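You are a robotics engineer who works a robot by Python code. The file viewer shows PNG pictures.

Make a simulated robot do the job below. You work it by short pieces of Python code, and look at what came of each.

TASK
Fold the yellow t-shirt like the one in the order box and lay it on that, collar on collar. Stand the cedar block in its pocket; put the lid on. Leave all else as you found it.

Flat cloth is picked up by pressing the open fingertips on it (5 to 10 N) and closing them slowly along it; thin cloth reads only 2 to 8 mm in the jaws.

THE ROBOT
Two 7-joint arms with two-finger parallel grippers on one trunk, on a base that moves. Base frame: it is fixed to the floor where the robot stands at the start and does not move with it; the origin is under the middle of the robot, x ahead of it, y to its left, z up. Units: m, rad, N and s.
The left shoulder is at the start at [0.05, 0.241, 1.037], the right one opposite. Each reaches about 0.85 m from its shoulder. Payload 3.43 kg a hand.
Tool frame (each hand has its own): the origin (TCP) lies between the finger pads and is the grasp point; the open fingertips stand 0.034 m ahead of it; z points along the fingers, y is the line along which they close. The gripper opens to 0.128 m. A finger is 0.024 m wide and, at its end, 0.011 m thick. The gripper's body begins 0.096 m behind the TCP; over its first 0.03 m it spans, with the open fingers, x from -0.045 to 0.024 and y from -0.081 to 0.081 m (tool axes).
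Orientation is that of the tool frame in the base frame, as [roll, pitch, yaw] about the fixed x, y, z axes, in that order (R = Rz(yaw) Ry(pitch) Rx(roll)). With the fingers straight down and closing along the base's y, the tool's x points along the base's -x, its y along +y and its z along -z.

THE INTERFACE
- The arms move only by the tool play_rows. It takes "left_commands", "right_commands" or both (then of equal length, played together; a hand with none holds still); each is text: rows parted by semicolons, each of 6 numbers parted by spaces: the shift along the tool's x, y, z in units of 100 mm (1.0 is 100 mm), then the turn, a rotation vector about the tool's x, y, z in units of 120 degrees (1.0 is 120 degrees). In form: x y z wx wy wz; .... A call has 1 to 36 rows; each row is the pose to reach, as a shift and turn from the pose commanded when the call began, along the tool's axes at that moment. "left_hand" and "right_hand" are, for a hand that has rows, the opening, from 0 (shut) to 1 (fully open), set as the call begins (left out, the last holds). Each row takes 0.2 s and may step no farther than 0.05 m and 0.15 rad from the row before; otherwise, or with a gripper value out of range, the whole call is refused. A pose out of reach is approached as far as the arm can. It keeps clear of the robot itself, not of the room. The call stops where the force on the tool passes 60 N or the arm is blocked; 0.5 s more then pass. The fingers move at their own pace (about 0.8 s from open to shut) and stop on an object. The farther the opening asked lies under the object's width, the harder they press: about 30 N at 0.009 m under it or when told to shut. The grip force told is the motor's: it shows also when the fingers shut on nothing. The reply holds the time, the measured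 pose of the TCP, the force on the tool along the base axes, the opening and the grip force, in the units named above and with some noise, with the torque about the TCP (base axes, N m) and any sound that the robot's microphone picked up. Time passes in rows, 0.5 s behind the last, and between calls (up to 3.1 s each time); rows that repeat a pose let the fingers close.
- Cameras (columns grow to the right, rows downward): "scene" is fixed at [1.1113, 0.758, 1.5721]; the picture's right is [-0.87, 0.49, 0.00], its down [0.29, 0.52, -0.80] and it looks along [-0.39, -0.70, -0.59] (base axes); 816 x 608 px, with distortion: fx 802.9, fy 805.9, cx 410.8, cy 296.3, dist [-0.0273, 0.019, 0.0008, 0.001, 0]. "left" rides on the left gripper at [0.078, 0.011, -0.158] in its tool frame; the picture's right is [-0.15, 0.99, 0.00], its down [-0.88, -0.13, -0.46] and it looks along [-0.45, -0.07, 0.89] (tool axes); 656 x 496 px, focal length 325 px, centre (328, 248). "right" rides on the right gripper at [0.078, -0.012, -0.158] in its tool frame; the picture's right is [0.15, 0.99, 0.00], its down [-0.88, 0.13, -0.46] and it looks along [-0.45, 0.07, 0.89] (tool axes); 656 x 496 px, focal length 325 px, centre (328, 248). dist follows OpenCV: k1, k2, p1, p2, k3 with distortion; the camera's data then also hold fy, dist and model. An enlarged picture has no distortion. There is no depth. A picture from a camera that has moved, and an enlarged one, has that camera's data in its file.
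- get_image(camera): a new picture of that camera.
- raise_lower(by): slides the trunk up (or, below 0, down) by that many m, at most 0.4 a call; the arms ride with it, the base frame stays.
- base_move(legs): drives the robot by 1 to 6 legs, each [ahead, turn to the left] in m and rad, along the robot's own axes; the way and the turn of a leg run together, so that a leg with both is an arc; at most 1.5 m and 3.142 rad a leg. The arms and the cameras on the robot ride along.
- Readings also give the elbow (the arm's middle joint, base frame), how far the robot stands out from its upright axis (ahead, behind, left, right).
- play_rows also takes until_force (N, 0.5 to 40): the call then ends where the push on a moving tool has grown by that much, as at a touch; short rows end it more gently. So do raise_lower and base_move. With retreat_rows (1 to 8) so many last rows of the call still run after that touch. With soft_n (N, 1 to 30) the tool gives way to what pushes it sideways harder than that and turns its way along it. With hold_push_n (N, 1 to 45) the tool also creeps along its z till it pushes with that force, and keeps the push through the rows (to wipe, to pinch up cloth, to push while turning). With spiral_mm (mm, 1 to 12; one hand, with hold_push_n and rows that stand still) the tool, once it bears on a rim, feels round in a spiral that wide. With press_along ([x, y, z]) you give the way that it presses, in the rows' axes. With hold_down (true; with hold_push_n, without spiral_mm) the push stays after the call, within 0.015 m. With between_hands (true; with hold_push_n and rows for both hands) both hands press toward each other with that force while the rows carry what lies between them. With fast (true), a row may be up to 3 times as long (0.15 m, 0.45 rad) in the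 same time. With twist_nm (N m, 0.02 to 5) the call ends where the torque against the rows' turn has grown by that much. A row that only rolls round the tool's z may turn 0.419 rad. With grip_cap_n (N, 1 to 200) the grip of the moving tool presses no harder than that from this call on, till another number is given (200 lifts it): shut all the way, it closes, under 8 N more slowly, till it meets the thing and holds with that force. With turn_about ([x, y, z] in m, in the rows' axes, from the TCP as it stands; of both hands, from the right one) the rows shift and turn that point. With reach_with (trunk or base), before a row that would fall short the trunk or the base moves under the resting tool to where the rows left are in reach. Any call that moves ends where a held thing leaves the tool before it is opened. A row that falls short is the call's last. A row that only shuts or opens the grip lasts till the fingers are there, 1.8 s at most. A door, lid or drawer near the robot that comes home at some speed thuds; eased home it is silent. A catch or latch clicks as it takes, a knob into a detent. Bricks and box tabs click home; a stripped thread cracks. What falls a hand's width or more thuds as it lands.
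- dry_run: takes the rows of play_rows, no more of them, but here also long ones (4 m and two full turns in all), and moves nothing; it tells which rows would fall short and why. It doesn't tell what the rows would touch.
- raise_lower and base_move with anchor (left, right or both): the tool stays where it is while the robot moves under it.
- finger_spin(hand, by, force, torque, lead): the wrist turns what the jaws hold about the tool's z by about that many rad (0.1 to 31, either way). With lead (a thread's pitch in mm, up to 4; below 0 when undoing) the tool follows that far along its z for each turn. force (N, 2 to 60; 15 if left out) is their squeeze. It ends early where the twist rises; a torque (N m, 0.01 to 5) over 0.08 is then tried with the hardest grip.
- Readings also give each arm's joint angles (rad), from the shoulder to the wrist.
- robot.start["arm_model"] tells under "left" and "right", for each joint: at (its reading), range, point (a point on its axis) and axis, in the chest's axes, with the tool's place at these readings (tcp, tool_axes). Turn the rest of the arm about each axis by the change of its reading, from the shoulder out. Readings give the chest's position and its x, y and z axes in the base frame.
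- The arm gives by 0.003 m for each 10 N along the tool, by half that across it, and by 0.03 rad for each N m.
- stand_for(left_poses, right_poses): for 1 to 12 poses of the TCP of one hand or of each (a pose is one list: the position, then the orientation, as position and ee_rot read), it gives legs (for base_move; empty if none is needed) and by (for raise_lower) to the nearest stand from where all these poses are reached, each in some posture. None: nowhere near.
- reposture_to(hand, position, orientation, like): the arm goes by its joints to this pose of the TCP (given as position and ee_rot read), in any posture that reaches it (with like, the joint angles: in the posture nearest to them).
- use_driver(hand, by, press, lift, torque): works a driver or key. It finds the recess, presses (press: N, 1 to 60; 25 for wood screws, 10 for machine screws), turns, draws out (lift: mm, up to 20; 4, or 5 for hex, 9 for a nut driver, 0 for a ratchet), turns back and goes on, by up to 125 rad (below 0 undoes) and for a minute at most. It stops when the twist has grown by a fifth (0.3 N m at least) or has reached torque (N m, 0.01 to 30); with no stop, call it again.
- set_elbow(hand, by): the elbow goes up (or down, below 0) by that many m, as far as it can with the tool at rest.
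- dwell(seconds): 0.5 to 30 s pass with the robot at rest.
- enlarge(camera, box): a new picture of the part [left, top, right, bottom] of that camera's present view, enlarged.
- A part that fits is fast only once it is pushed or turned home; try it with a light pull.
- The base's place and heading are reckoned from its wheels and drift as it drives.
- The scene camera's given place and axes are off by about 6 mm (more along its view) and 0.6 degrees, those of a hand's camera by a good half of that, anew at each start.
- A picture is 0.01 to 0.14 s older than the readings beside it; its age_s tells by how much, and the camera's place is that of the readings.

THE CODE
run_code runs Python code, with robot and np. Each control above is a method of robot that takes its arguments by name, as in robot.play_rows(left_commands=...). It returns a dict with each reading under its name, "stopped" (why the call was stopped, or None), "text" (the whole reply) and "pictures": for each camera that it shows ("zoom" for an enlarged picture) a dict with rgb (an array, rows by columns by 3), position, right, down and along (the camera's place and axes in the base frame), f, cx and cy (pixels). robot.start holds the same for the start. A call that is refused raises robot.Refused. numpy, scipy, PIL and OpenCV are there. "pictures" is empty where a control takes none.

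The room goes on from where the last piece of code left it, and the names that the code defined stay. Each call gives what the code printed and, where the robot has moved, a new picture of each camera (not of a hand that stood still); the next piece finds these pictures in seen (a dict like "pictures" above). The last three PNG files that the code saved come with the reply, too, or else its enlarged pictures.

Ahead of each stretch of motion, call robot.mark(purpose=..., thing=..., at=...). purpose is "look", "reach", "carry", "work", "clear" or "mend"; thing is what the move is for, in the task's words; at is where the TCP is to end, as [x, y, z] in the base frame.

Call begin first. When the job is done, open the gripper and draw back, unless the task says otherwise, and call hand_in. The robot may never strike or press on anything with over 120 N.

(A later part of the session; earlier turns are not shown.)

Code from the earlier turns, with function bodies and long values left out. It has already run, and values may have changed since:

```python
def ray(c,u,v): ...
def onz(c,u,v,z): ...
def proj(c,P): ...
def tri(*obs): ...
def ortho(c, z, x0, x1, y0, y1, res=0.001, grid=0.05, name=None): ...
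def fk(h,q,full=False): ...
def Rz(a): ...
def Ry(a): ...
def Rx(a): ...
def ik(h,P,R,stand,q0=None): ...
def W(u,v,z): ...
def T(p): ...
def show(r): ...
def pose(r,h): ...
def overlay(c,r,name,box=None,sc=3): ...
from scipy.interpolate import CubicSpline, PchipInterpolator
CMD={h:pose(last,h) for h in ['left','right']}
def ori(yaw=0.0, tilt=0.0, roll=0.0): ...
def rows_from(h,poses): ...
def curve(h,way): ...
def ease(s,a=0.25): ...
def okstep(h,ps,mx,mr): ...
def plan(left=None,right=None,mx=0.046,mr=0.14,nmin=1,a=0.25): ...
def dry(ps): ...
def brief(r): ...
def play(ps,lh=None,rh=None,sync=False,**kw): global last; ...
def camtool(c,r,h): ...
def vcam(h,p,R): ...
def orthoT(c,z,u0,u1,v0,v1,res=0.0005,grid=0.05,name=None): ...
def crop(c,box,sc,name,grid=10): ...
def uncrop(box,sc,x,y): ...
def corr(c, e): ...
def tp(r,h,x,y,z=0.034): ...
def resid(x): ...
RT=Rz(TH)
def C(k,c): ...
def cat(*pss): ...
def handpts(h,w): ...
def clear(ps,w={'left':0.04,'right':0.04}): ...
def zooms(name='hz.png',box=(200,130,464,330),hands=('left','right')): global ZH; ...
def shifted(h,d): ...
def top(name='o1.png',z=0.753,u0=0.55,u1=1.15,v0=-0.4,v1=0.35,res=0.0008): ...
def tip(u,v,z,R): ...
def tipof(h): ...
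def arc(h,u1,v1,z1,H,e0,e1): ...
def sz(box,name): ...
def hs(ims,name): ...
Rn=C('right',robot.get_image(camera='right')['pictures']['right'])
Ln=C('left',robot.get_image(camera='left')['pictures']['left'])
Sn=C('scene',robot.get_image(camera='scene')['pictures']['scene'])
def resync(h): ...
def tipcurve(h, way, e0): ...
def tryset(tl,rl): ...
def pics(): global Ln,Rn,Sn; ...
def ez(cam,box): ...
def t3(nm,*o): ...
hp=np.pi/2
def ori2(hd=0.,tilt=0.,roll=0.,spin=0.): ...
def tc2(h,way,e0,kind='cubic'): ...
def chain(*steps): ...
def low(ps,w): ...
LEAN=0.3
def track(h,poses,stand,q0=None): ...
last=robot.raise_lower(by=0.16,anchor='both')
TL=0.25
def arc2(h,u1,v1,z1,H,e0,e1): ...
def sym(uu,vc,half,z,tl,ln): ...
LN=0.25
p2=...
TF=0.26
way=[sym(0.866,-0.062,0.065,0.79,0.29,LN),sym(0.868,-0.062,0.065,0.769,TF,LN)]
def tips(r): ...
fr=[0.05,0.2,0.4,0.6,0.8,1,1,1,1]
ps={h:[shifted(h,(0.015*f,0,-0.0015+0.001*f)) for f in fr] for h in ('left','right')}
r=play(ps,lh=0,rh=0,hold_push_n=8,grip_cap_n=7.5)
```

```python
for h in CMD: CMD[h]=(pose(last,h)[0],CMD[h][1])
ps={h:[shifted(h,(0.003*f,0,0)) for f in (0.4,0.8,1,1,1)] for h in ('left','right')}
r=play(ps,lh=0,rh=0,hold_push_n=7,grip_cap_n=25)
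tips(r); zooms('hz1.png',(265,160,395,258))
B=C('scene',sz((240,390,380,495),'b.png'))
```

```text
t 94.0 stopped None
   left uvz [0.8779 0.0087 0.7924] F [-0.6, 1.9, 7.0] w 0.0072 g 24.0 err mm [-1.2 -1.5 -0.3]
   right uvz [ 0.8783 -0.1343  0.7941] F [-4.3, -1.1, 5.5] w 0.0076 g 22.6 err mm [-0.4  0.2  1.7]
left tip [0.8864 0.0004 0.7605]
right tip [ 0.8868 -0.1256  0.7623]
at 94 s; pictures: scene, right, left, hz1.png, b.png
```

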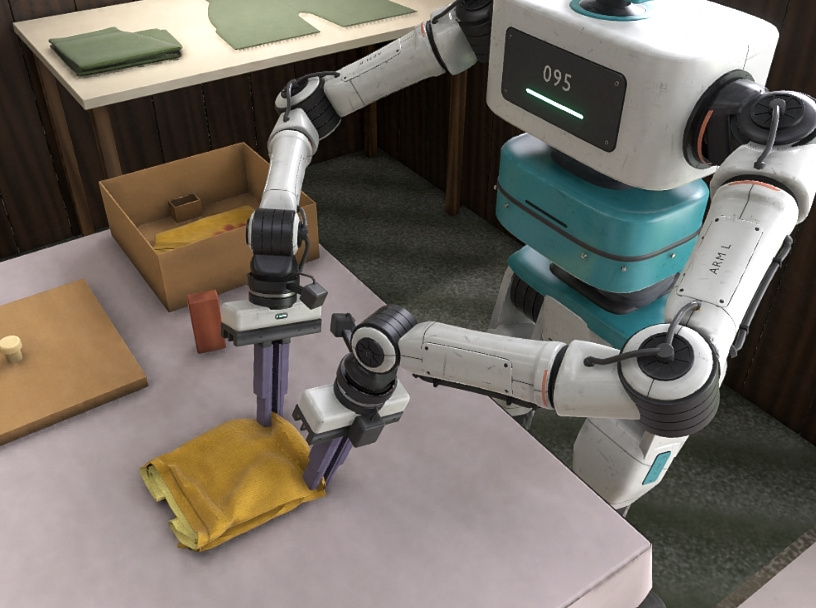

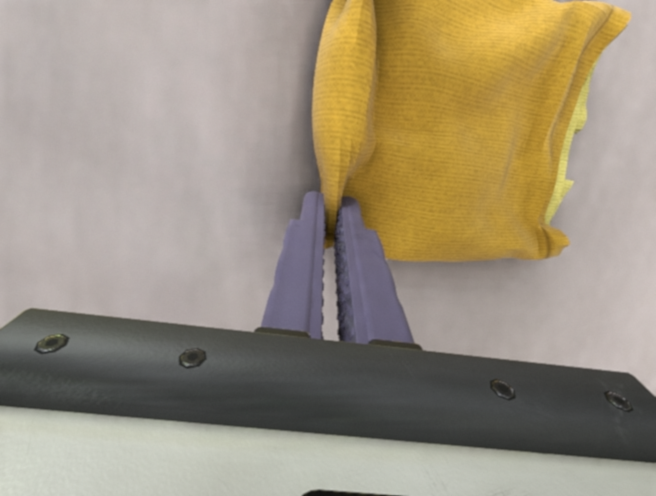

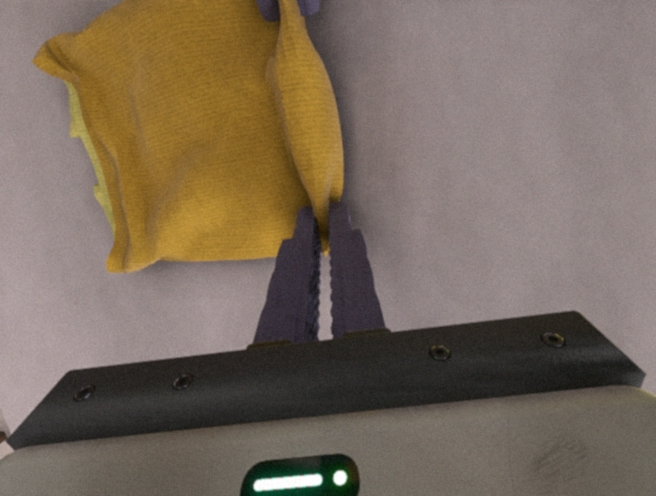

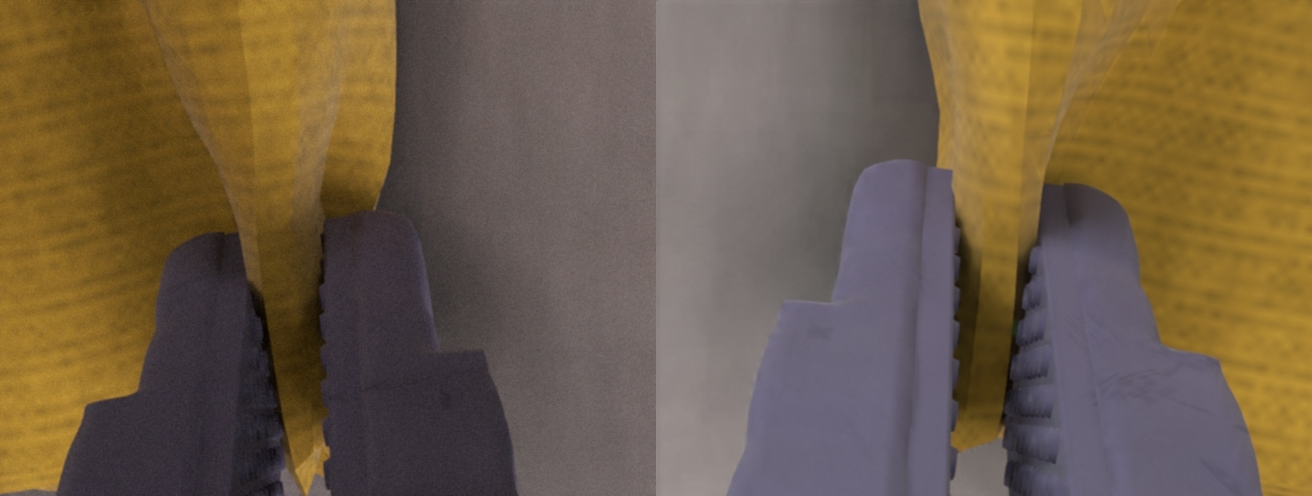

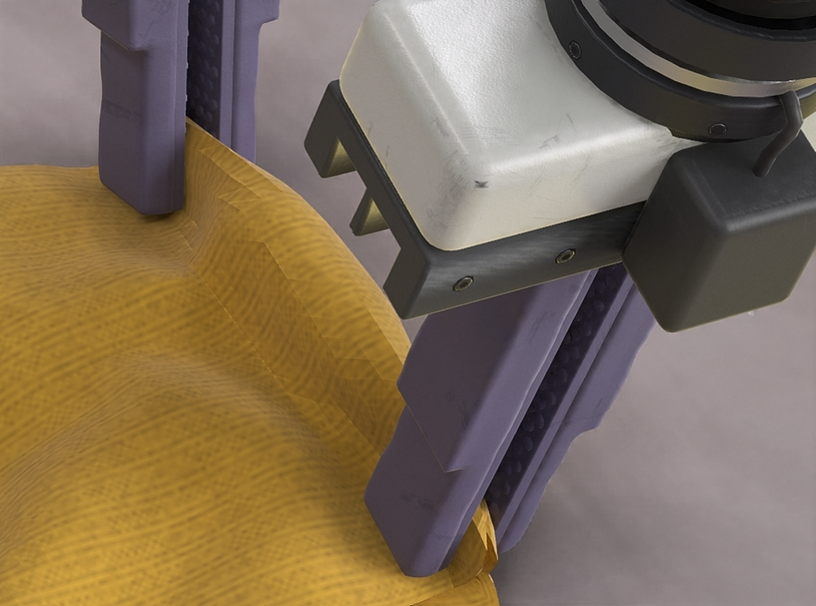

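```python
HALF=0.064
def pair(uc,vc,z,hd,tl,half=None,ln=None):
    half=HALF if half is None else half; ln=LN if ln is None else ln
    o=Rz(hd)@np.array([0,half,0])
    return {'left':tip(uc+o[0],vc+o[1],z,ori2(hd,tl,-ln,hp)),'right':tip(uc-o[0],vc-o[1],z,ori2(hd,tl,ln,-hp))}
def pairplan(way,kind='p',**kw):
    A=np.array(way,float); t=np.linspace(0,1,len(A))
    f=PchipInterpolator(t,A) if kind=='p' else CubicSpline(t,A,bc_type='natural')
    return plan(left=lambda s:pair(*f(s))['left'],right=lambda s:pair(*f(s))['right'],**kw)
for h in CMD: CMD[h]=(pose(last,h)[0]+0.0015*CMD[h][1][:,2],CMD[h][1])
def layway(uc,v_end,sg,z_end=0.782,L=0.215,Hh=0.205,t0=-0.2,t1=-0.55):
    # sg=+1: hands travel to the left; the pair is turned by sg*90 deg
    out=[]
    for a in np.linspace(0,np.pi/2,7):
        out.append((uc,v_end-sg*L*(1-np.sin(a)),z_end+(Hh-0.025)*np.cos(a)**1.15,sg*hp,t0+(t1-t0)*a/(np.pi/2)))
    return out
for sg,ve in ((1,-0.045),(-1,0.02)):
    lw=layway(0.75,ve,sg)
    w1=[(0.8865,-0.0627,0.760,0,TF),(0.895,-0.0627,0.85,0,0.25),(0.88,-0.06-0.01*sg,0.96,0.15*sg,0.15),(0.81,(lw[0][1]-0.06)/2,1.0,0.55*sg*hp,0.0),(0.75,lw[0][1]-sg*0.01,0.995,sg*hp,-0.2)]
    pa,pb=chain(lambda:pairplan(w1,a=0.2,mx=0.04),lambda:pairplan([w1[-1]]+lw,a=0.2,mx=0.046))
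    print(sg,len(pa['left']),len(pb['left'])); dry(pa)
    sub={h:(pa[h][::2]+[pa[h][-1]]+pb[h])[:36] for h in pa}; dry(sub)
```

```text
1 32 13
left hand would fall short: row 28, 29, 30, 31, 32 (row 28: the arm would meet the robot's body; short by 0.005 m and 0.017 rad; no clear posture reaches the last pose from here; it does with the tool turned by [-0.244, -0.035, -0.07] rad about the base axes; with reach_with the robot looks for a place from which the rows are in reach)
left hand would fall short: row 15, 16, 17, 18, 19, 20 (row 15: the arm would meet the robot's body; short by 0.02 m and 0.087 rad; another posture of the arm reaches the last pose; with reach_with the robot looks for a place from which the rows are in reach)
right hand would fall short: row 28, 29, 30 (row 28: the arm would meet the robot's body; short by 0.027 m and 0.035 rad; no clear posture reaches the last pose from here; it does with the base 0.1 m ahead and 0.0 to the left and the trunk moved by -0.3; it does with the tool turned by [0.506, 0.0, -0.105] rad about the base axes; with reach_with the robot looks for a place from which the rows are in reach)
-1 32 13
right hand would fall short: row 28, 29, 30, 31, 32 (row 28: the arm would meet the robot's body; short by 0.016 m and 0.052 rad; no clear posture reaches the last pose from here; with reach_with the robot looks for a place from which the rows are in reach)
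left hand would fall short: row 29, 30 (row 29: the arm would meet the robot's body; short by 0.015 m and 0.017 rad; the last pose is in reach with the trunk moved by -0.05 m; with reach_with the robot looks for a place from which the rows are in reach)
right hand would fall short: row 15, 16, 17, 18, 19, 20 (row 15: the arm would meet the robot's body; short by 0.034 m and 0.122 rad; another posture of the arm reaches the last pose; with reach_with the robot looks for a place from which the rows are in reach)
at 94 s; pictures: scene
```

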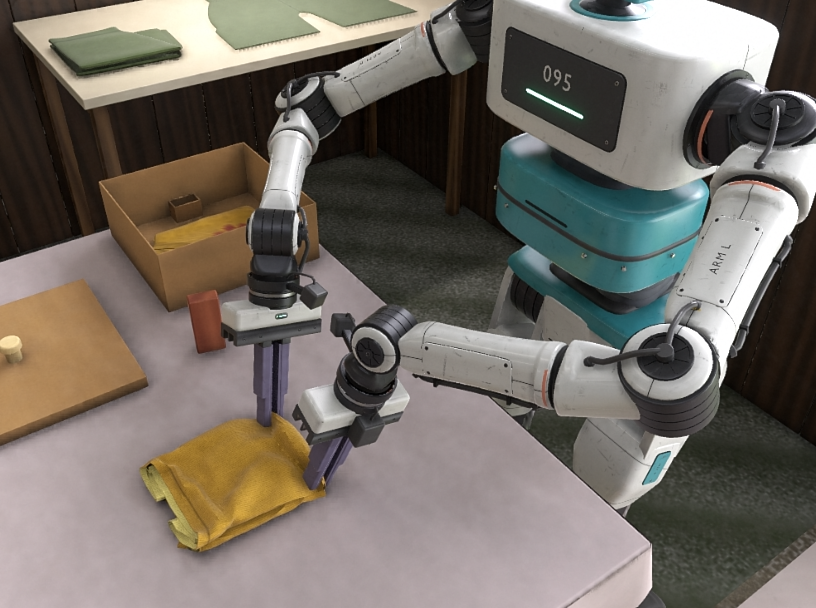

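```python
def test(sg,ve,t0,t1,uc):
    lw=layway(uc,ve,sg,t0=t0,t1=t1)
    w1=[(0.8865,-0.0627,0.760,0,TF),(0.895,-0.0627,0.85,0,0.25),(0.88,-0.06-0.01*sg,0.96,0.15*sg,0.15),(0.81,(lw[0][1]-0.06)/2,0.995,0.55*sg*hp,t0*0.4),(uc,lw[0][1]-sg*0.005,0.985,sg*hp,t0)]
    pa,pb=chain(lambda:pairplan(w1,a=0.15,mx=0.046,mr=0.145),lambda:pairplan([w1[-1]]+lw,a=0.2,mx=0.046))
    sub={h:(pa[h][1::2]+[pa[h][-1]]+pb[h])[:36] for h in pa}
    r=robot.dry_run(**{h+'_commands':rows_from(h,p) for h,p in sub.items()})
    print(sg,ve,t0,t1,uc,len(pa['left']),len(sub['left']),[l[:110] for l in r['text'].split('\n')]); return pa,pb
for a in [(1,0.0,-0.35,-0.3,0.76),(1,-0.02,-0.4,-0.35,0.76),(1,0.02,-0.3,-0.2,0.76),(-1,-0.04,-0.35,-0.3,0.76)]: test(*a)
```

```text
1 0.0 -0.35 -0.3 0.76 31 29 ["right hand would fall short: row 26, 27, 28, 29 (row 26: the arm would meet the robot's body; short by 0.011 m"]
1 -0.02 -0.4 -0.35 0.76 31 29 ["right hand would fall short: row 27, 28, 29 (row 27: the arm would meet the robot's body; short by 0.026 m and"]
1 0.02 -0.3 -0.2 0.76 30 29 ["right hand would fall short: row 27, 28, 29 (row 27: the arm would meet the robot's body; short by 0.026 m and"]
-1 -0.04 -0.35 -0.3 0.76 31 29 ["left hand would fall short: row 27, 28, 29 (row 27: the arm would meet the robot's body; short by 0.025 m and "]
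at 94 s; pictures: scene
```

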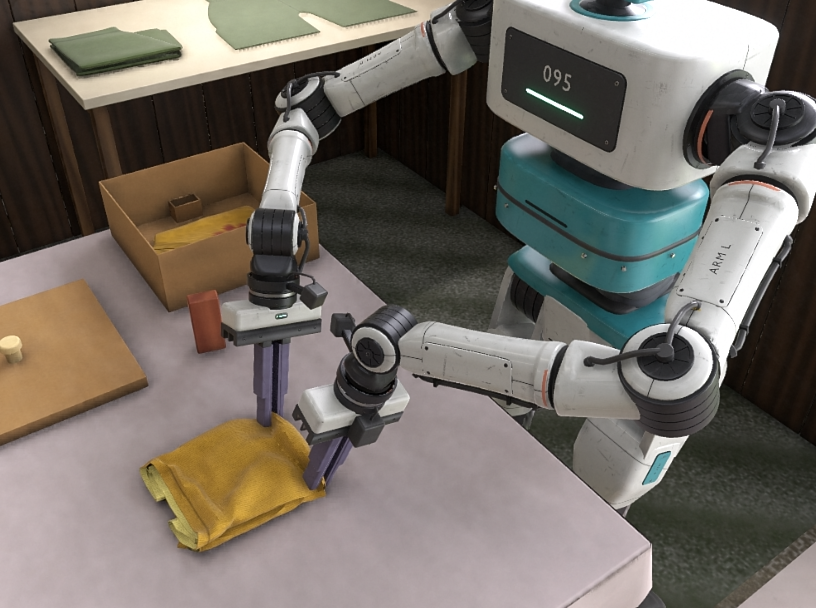

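```python
for a in [(1,-0.02,-0.4,-0.3,0.725),(1,-0.035,-0.45,-0.25,0.735),(1,-0.03,-0.4,-0.15,0.74)]: test(*a)
# the second grip, with the hands swapped
for ve in (-0.02,-0.035):
    P=pair(0.73,ve-0.005,0.763,-hp,TF)
    w=[(0.8865,-0.0627,0.76,0,TF),(0.82,-0.05,0.85,-0.7,TF),(0.73,ve-0.005,0.80,-hp,TF),(0.73,ve-0.005,0.763,-hp,TF),(0.73,ve-0.05,0.9,-hp,0.15),(0.74,ve-0.06,1.05,-hp*0.7,0.0),(0.78,-0.03,1.11,0,0)]
    A=np.array(w); f=PchipInterpolator(np.linspace(0,1,len(A)),A)
    sub={h:[pair(*f(s))[h] for s in np.linspace(0.04,1,25)] for h in CMD}; dry(sub)
```

```text
1 -0.02 -0.4 -0.3 0.725 31 29 ['every row is in reach']
1 -0.035 -0.45 -0.25 0.735 31 29 ['every row is in reach']
1 -0.03 -0.4 -0.15 0.74 31 29 ['every row is in reach']
every row is in reach
every row is in reach
at 94 s; pictures: scene
```

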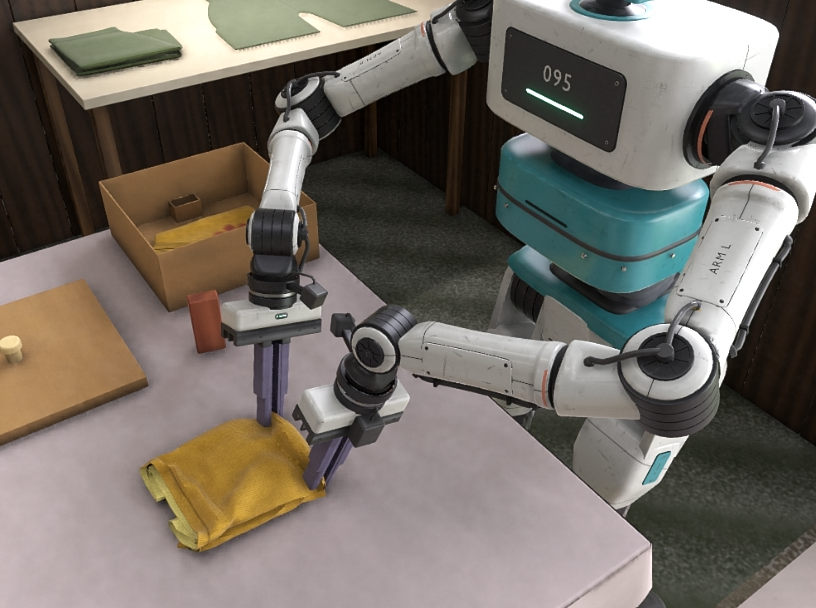

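```python
pa,pb=test(1,-0.025,-0.4,-0.3,0.727)
robot.mark(purpose='carry',thing='yellow t-shirt',at=pa['left'][-1][0].tolist())
r=play(pa,grip_cap_n=30)
B=C('scene',sz((190,200,470,410),'b.png'))
```

```text
1 -0.025 -0.4 -0.3 0.727 31 29 ['every row is in reach']
t 100.7 stopped None
   left uvz [ 0.6559 -0.2314  1.0147] F [1.8, 5.2, 3.6] w 0.0068 g 22.8 err mm [ 1.3  0.8 -0.6]
   right uvz [ 0.8007 -0.2324  1.0151] F [0.6, 0.2, -0.8] w 0.0068 g 20.9 err mm [ 1.3 -0.3 -0.2]
at 101 s; pictures: scene, right, left, b.png
```

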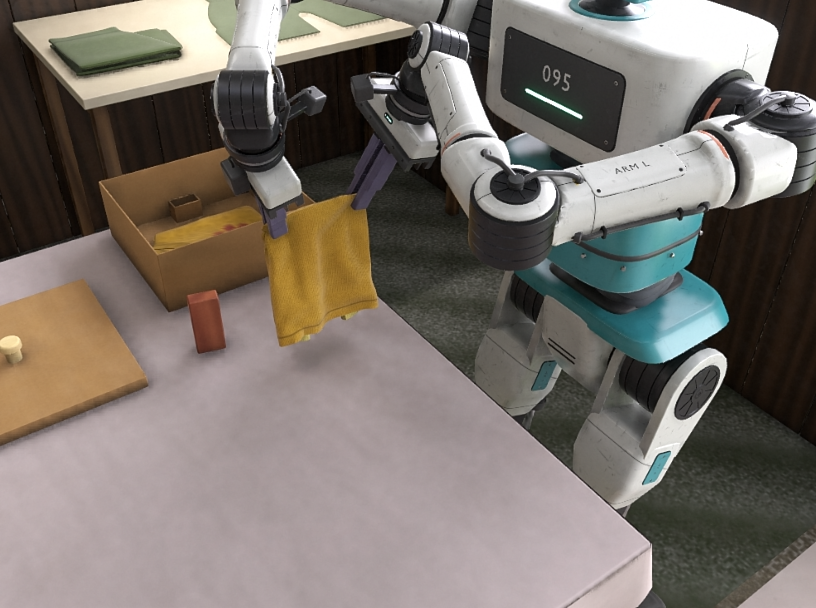

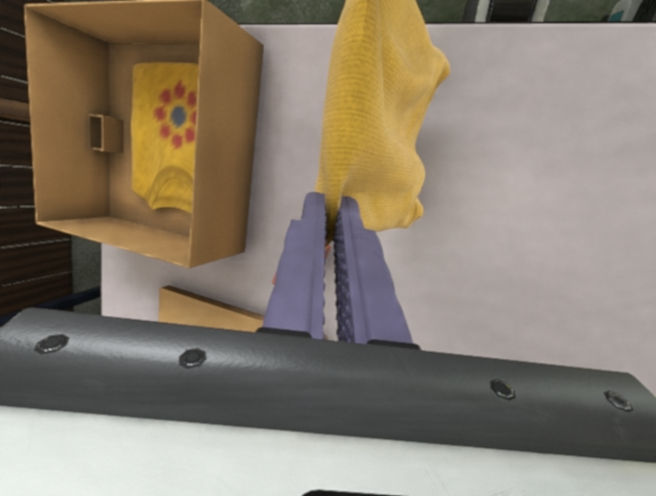

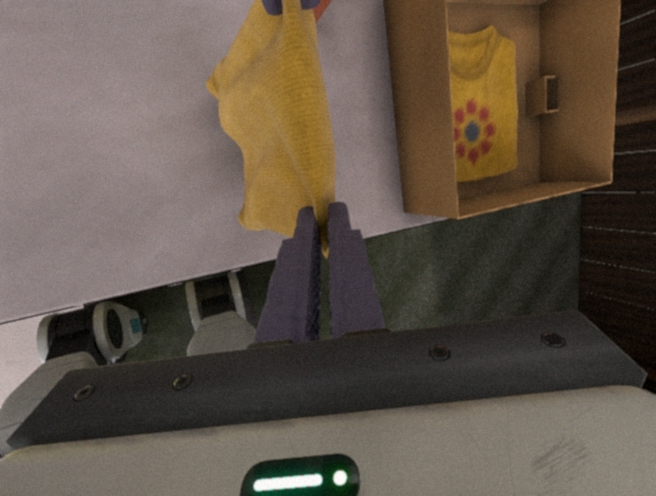

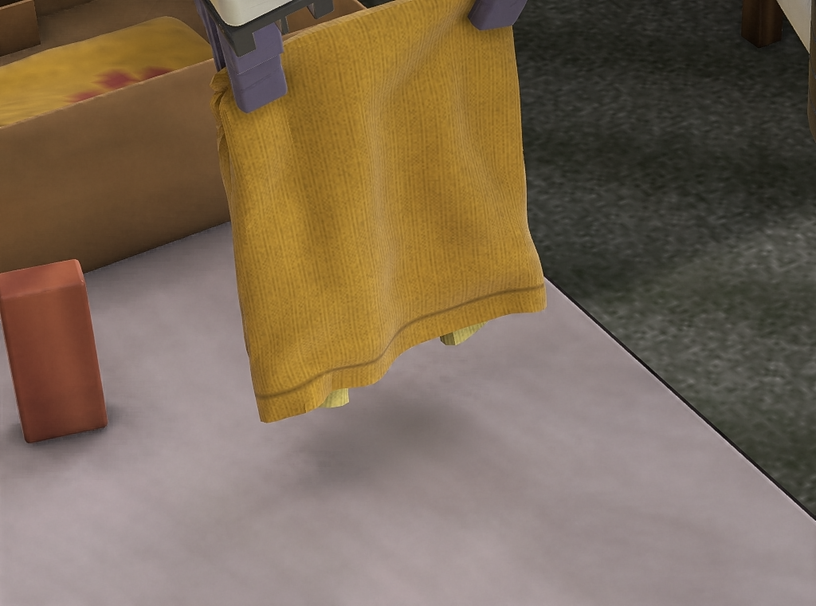

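```python
pics()
t3('hem far',(B,262,421),(Rn,422,216),(Ln,207,88)); t3('hem near',(B,546,310),(Rn,450,73),(Ln,241,226))
for a in pb['left']: print(T(a[0]+0.034*a[1][:,2]))
```

```text
hem far [ 0.8043 -0.2089  0.7994] [0.0174, 0.0068, 0.0107]
hem near [ 0.6533 -0.2072  0.8085] [0.0019, 0.0048, 0.0031]
[ 0.663  -0.2449  0.9811]
[ 0.663  -0.2436  0.9706]
[ 0.663  -0.2368  0.9607]
[ 0.663  -0.1955  0.9566]
[ 0.663  -0.1582  0.9468]
[ 0.663  -0.1247  0.9302]
[ 0.663  -0.0945  0.9086]
[ 0.663  -0.069   0.8833]
[ 0.663  -0.049   0.8554]
[ 0.663  -0.0342  0.826 ]
[ 0.663  -0.0275  0.8011]
[ 0.663  -0.0252  0.7866]
[ 0.663 -0.025  0.782]
at 102 s; pictures: none, as the robot has not moved
```

```python
uc=0.727
way=[(uc,-0.245,0.985,hp,-0.4),(uc,-0.240,0.952,hp,-0.4),(uc,-0.205,0.930,hp,-0.39),(uc,-0.16,0.917,hp,-0.37),(uc,-0.115,0.897,hp,-0.35),(uc,-0.078,0.868,hp,-0.33),(uc,-0.05,0.835,hp,-0.32),(uc,-0.032,0.802,hp,-0.31),(uc,-0.024,0.775,hp,-0.3)]
ps=pairplan(way,a=0.2,mx=0.03); print(len(ps['left'])); d=dry(ps)
if 'every row' in d['text']:
    robot.mark(purpose='carry',thing='yellow t-shirt',at=ps['left'][-1][0].tolist())
    r=play(ps)
    pics()
    hs([orthoT(c,0.772,0.58,0.9,-0.32,0.08,res=0.0008) for c in (Sn,Rn,Ln)],'c.png')
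    B=C('scene',sz((240,290,480,470),'b.png'))
```

```text
17
every row is in reach
t 105.5 stopped None
   left uvz [ 0.6553 -0.0122  0.8065] F [2.2, 3.9, 2.6] w 0.0068 g 22.6 err mm [0.7 2.  0. ]
   right uvz [ 0.7999 -0.0152  0.8058] F [-0.1, -1.6, 0.8] w 0.0068 g 20.9 err mm [ 0.5 -0.9 -0.7]
at 106 s; pictures: scene, right, left, c.png, b.png
```

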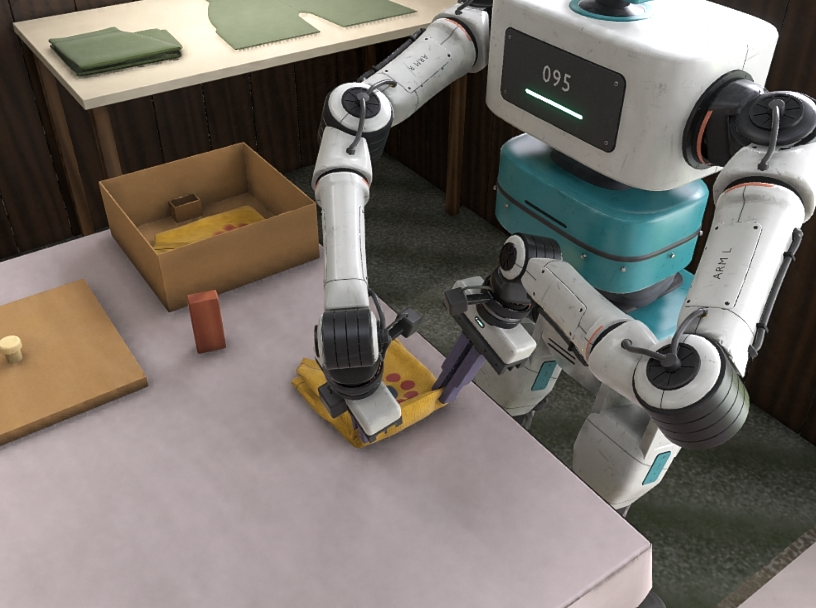

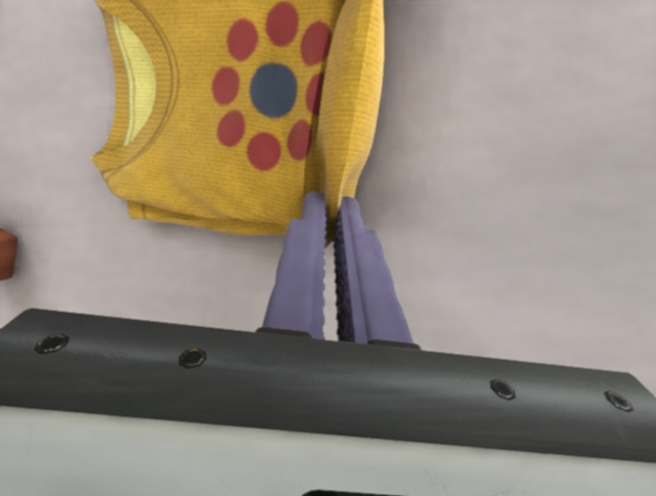

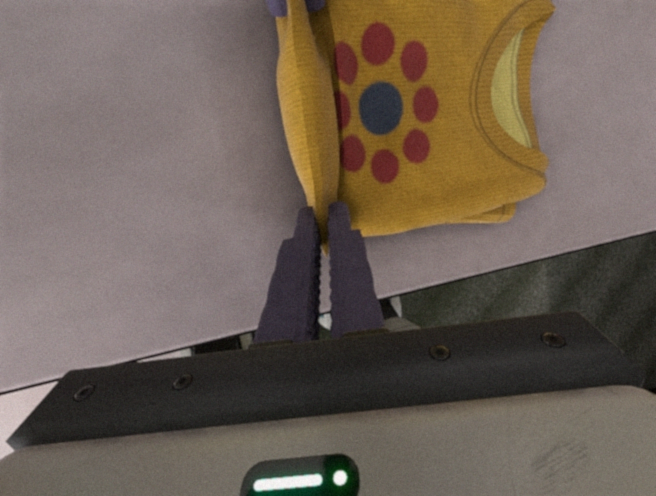

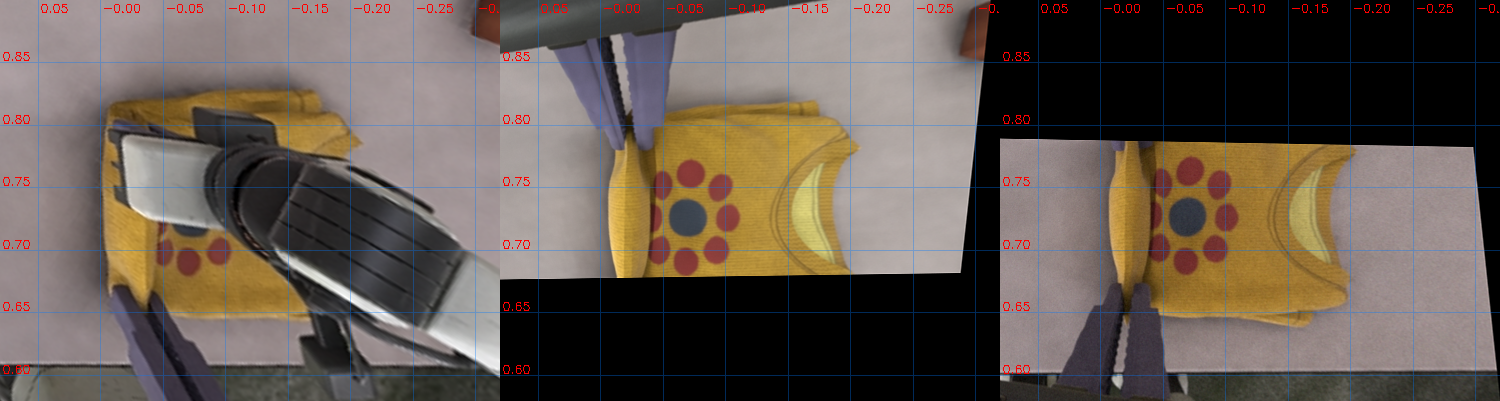

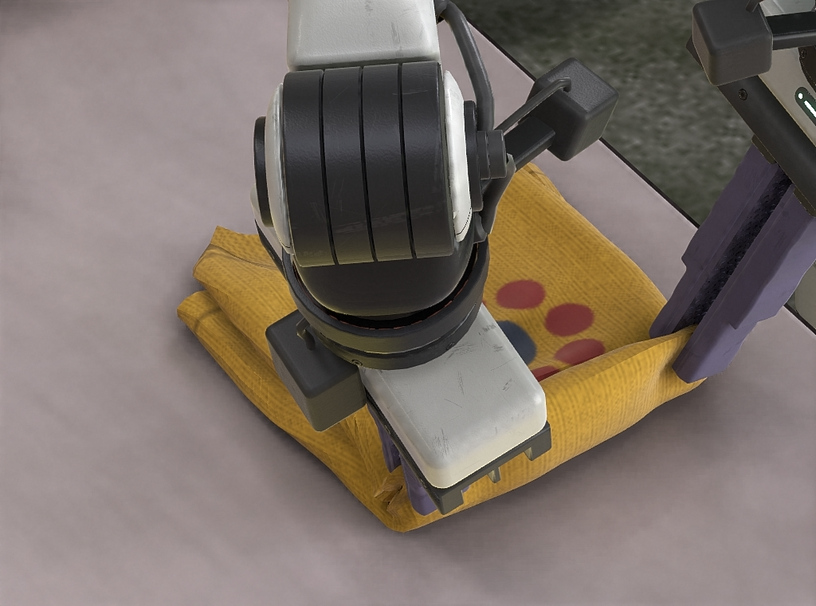

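```python
w1=[(uc,-0.024,0.775,hp,-0.3),(uc,-0.012,0.775,hp,-0.22),(uc,0.0,0.778,hp,-0.15),(uc,0.0,0.80,hp*0.95,-0.1)]
w2=[(uc,0.0,0.80,hp*0.95,-0.1),(0.74,-0.02,0.835,hp*0.48,0.0),(0.75,-0.025,0.84,0,0.05),(0.74,-0.02,0.835,-hp*0.5,0.15),(uc,-0.012,0.82,-hp,TF)]
pa,pb=chain(lambda:pairplan(w1,a=0.2,mx=0.02),lambda:pairplan(w2,a=0.08,mx=0.046,mr=0.148))
ps=cat({h:[CMD[h]] for h in pa},pa,pb); print(len(pa['left']),len(ps['left'])); d=dry(ps)
if 'every row' in d['text']:
    robot.mark(purpose='reach',thing='yellow t-shirt',at=ps['left'][-1][0].tolist())
    r=play(ps,lh=0.026/0.128,rh=0.026/0.128)
    pics()
    hs([orthoT(c,0.772,0.58,0.9,-0.32,0.08,res=0.0008) for c in (Sn,Rn,Ln)],'c.png')
    B=C('scene',sz((270,310,490,475),'b.png'))
```

```text
4 29
every row is in reach
t 112.4 stopped None
   left uvz [ 0.8004 -0.003   0.8519] F [1.2, 0.9, 1.4] w 0.0258 g 0.0 err mm [1.  0.6 0.1]
   right uvz [ 0.655  -0.0046  0.8513] F [-2.0, -0.5, 3.6] w 0.0258 g 0.0 err mm [ 0.4 -1.1 -0.5]
at 112 s; pictures: scene, right, left, c.png, b.png
```

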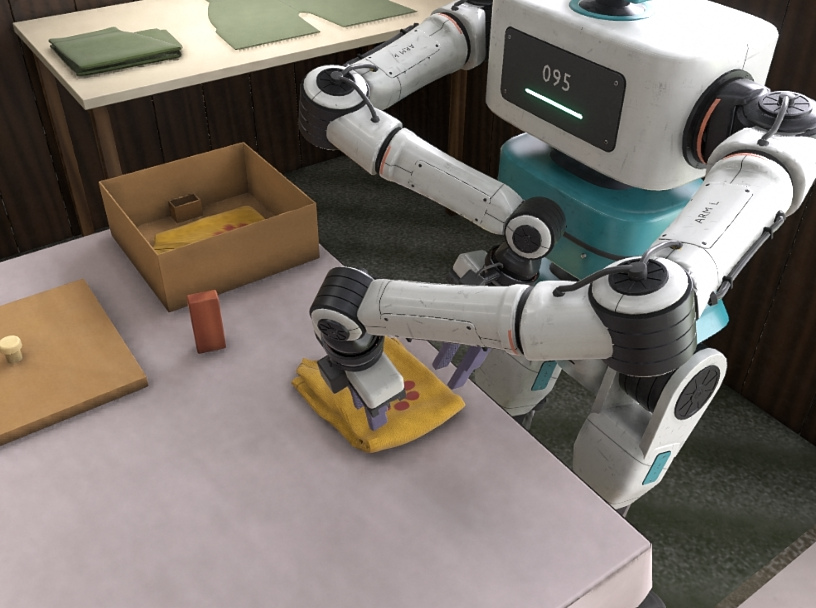

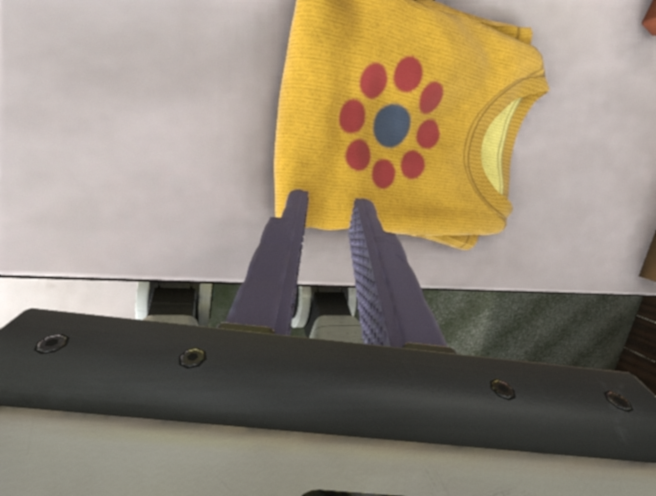

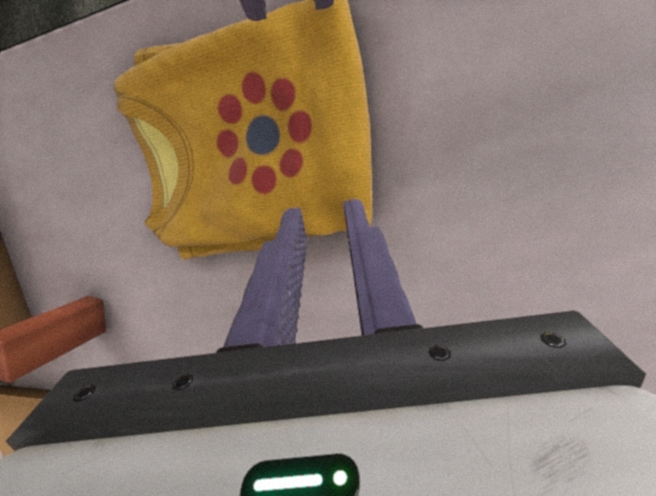

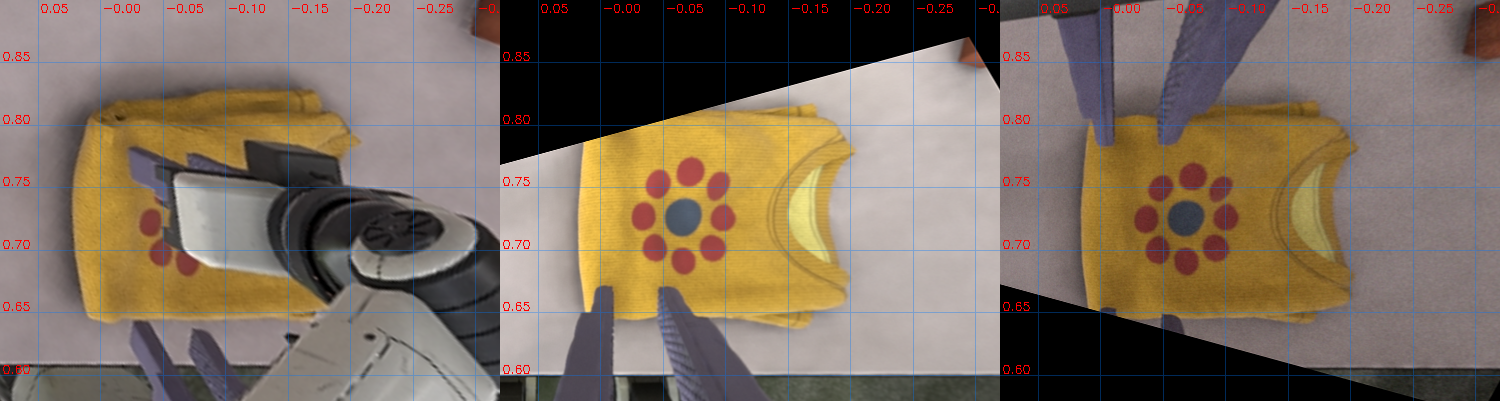

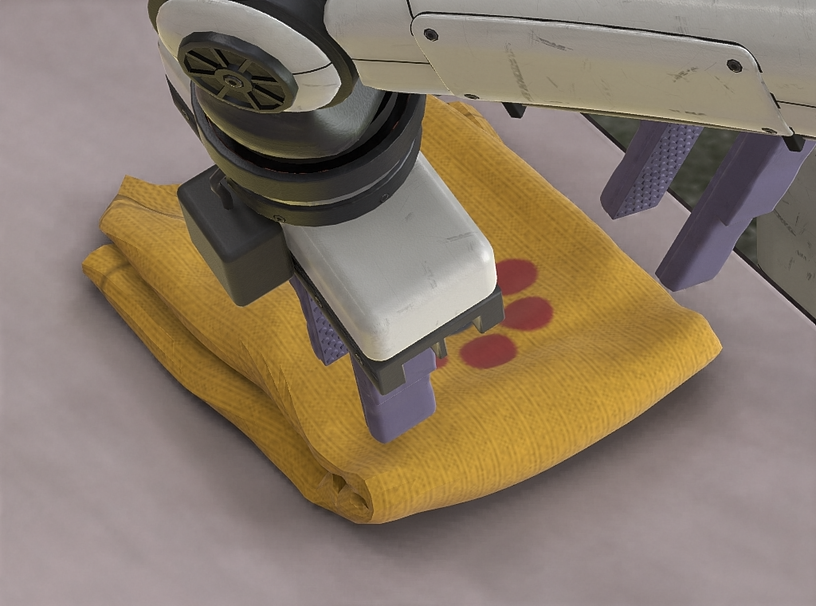

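```python
HALF=0.0625; LN=0.26; uc=0.726
way=[(0.727,-0.012,0.82,-hp,TF),(uc,-0.003,0.792,-hp,TF),(uc,-0.004,0.767,-hp,TF)]
ps=pairplan(way,nmin=5); r=play(ps,lh=0.05/0.128,rh=0.05/0.128,grip_cap_n=200)
ps={h:[shifted(h,(0,0,-0.004*f)) for f in (0.6,1,1,1)] for h in ('left','right')}
r=play(ps,hold_push_n=7); tips(r)
zooms('hz1.png',(230,130,430,281))
robot.mark(purpose='work',thing='yellow t-shirt',at=(CMD['left'][0]+RT@[0,-0.018,0]).tolist())
for h in CMD: CMD[h]=(pose(last,h)[0],CMD[h][1])
fr=list(np.linspace(0.04,1,15))+[1,1]
ps={h:[shifted(h,(0,-0.018*f,-0.001)) for f in fr] for h in ('left','right')}
r=play(ps,lh=0,rh=0,hold_push_n=8,grip_cap_n=7.5)
tips(r); zooms('hz2.png',(230,130,430,281))
B=C('scene',sz((290,340,480,482),'b.png'))
```

```text
t 113.9 stopped None
   left uvz [0.7979 0.0058 0.798 ] F [1.1, -0.4, 1.3] w 0.0498 g 0.1 err mm [ 0.7  1.3 -0.8]
   right uvz [0.6554 0.0038 0.7975] F [-1.5, 0.1, 4.9] w 0.05 g 0.2 err mm [ 0.7 -0.7 -1.3]
t 115.0 stopped None
   left uvz [0.7978 0.0056 0.7955] F [0.8, 1.6, 7.9] w 0.0498 g 0.0 err mm [0.6 1.2 0.7]
   right uvz [0.6551 0.0034 0.7958] F [-1.2, -1.3, 7.4] w 0.0496 g 0.1 err mm [ 0.3 -1.   1. ]
left tip [ 0.789  -0.0026  0.7637]
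right tip [ 0.6638 -0.0049  0.764 ]
t 118.5 stopped None
   left uvz [ 0.7972 -0.0137  0.7913] F [0.2, 2.7, 7.3] w 0.0125 g 6.2 err mm [-0.6 -1.3 -3.2]
   right uvz [ 0.6555 -0.0141  0.7918] F [-2.2, 0.8, 8.9] w 0.0104 g 5.5 err mm [ 0.4  0.5 -3. ]
left tip [ 0.7885 -0.0222  0.7596]
right tip [ 0.6644 -0.0225  0.7601]
at 119 s; pictures: scene, right, left, hz1.png, hz2.png, b.png
```

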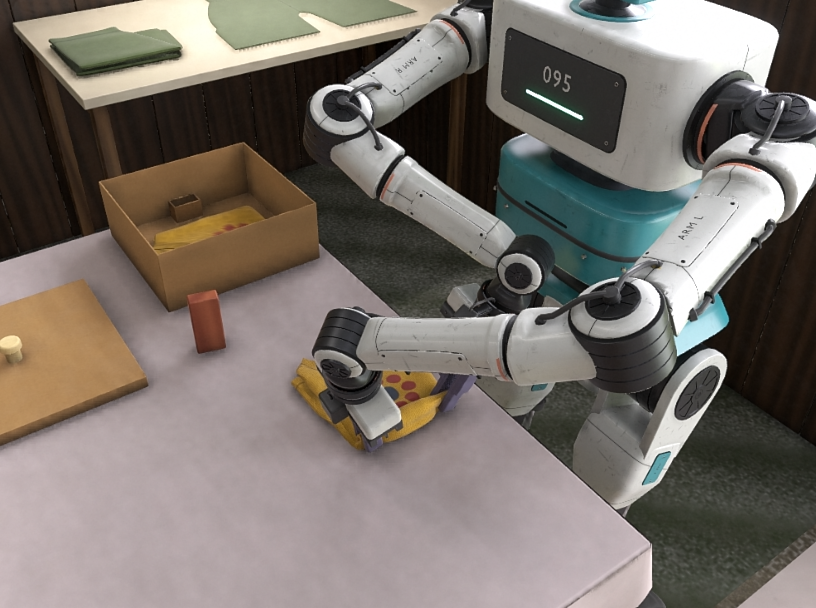

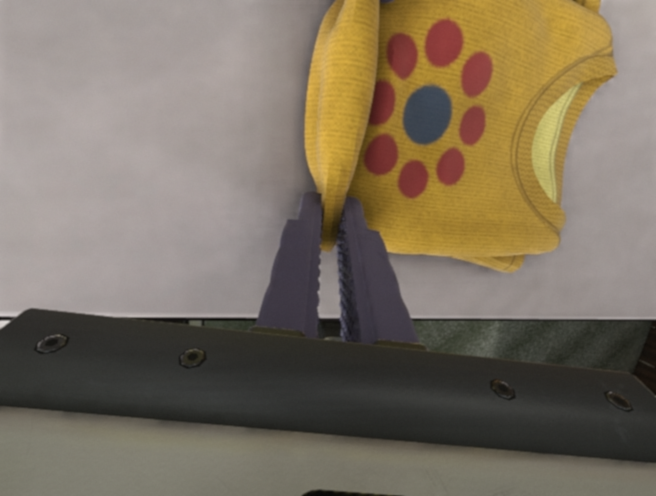

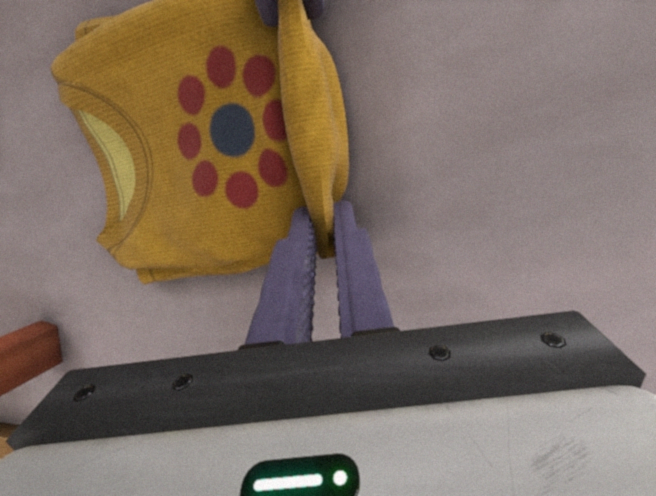

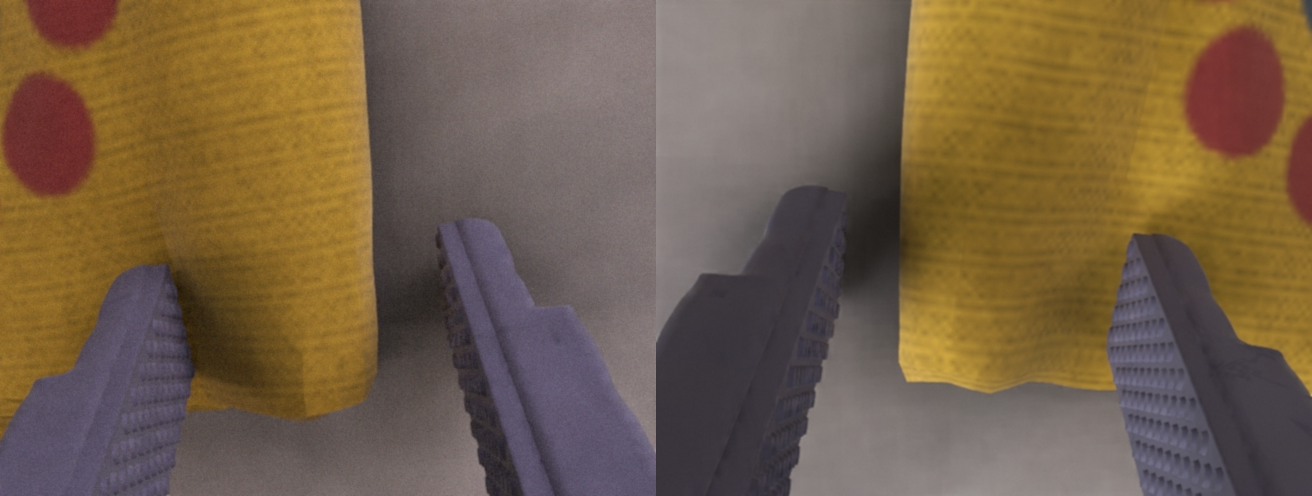

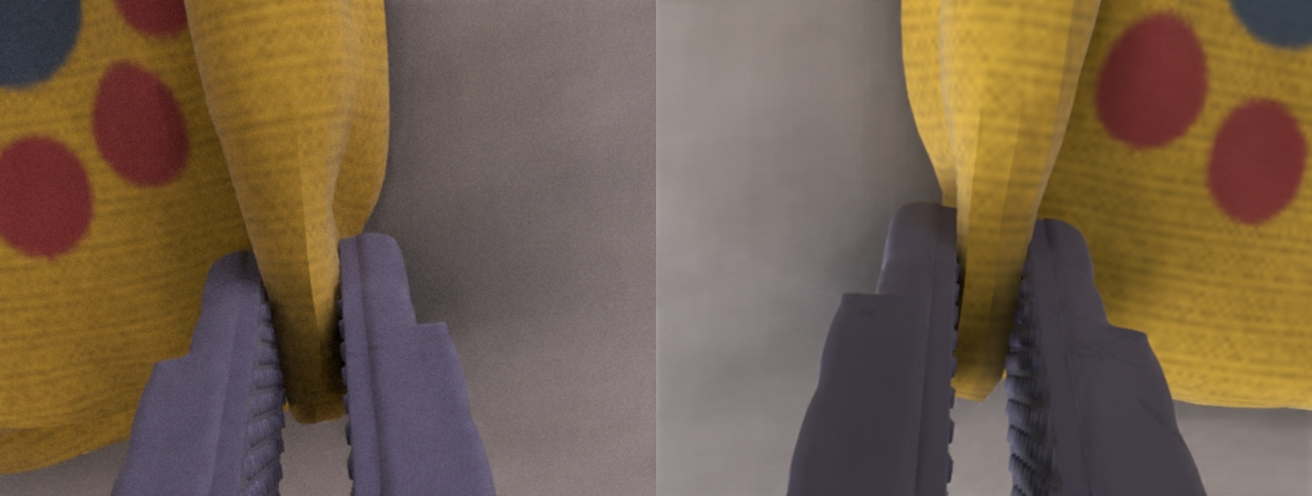

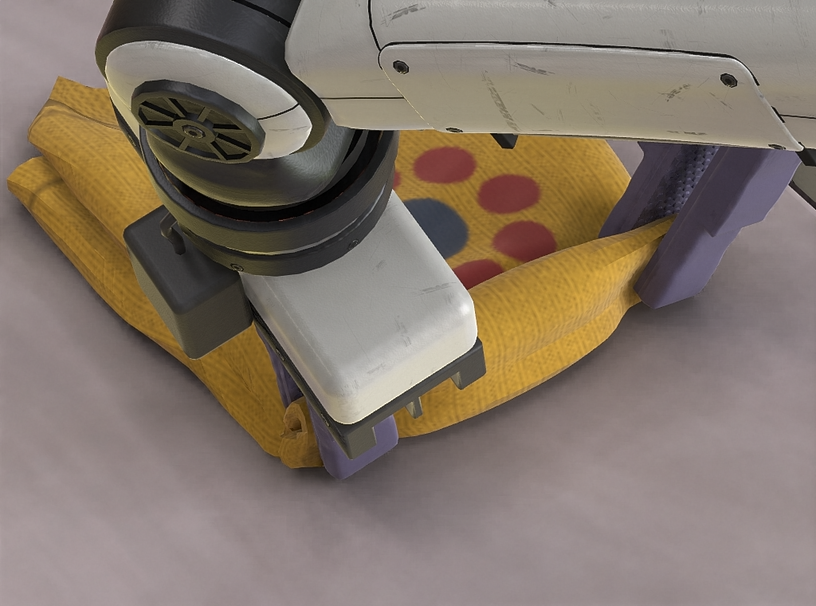

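```python
for h in CMD: CMD[h]=(pose(last,h)[0]+0.001*CMD[h][1][:,2],CMD[h][1])
HALF=0.062
w1=[(0.7265,-0.0224,0.759,-hp,TF),(0.727,-0.045,0.85,-hp,0.22),(0.735,-0.075,0.97,-hp*0.88,0.14),(0.785,-0.12,1.07,-hp*0.45,0.08),(0.83,-0.18,1.10,0,0.05)]
p2=pairplan(w1,a=0.15,mx=0.044,mr=0.14)
ps=cat({h:[CMD[h]] for h in p2},p2); print(len(ps['left'])); d=dry(ps)
if 'every row' in d['text']:
    robot.mark(purpose='carry',thing='yellow t-shirt',at=ps['left'][-1][0].tolist())
    r=play(ps,lh=0,rh=0,grip_cap_n=30); tips(r)
    pics()
    B=C('scene',sz((140,90,400,330),'b.png'))
    print(r['stands out'])
```

```text
28
every row is in reach
t 124.5 stopped None
   left uvz [ 0.8287 -0.11    1.1301] F [0.9, 5.6, 1.2] w 0.0078 g 14.6 err mm [ 0.4 -0.7 -2.7]
   right uvz [ 0.8285 -0.2502  1.1322] F [-1.7, -0.7, 2.9] w 0.0072 g 20.0 err mm [ 0.2  0.6 -0.6]
left tip [ 0.8303 -0.1186  1.0973]
right tip [ 0.8303 -0.2415  1.0994]
[0.53, 0.28, 0.31, 0.54]
at 125 s; pictures: scene, right, left, b.png
```

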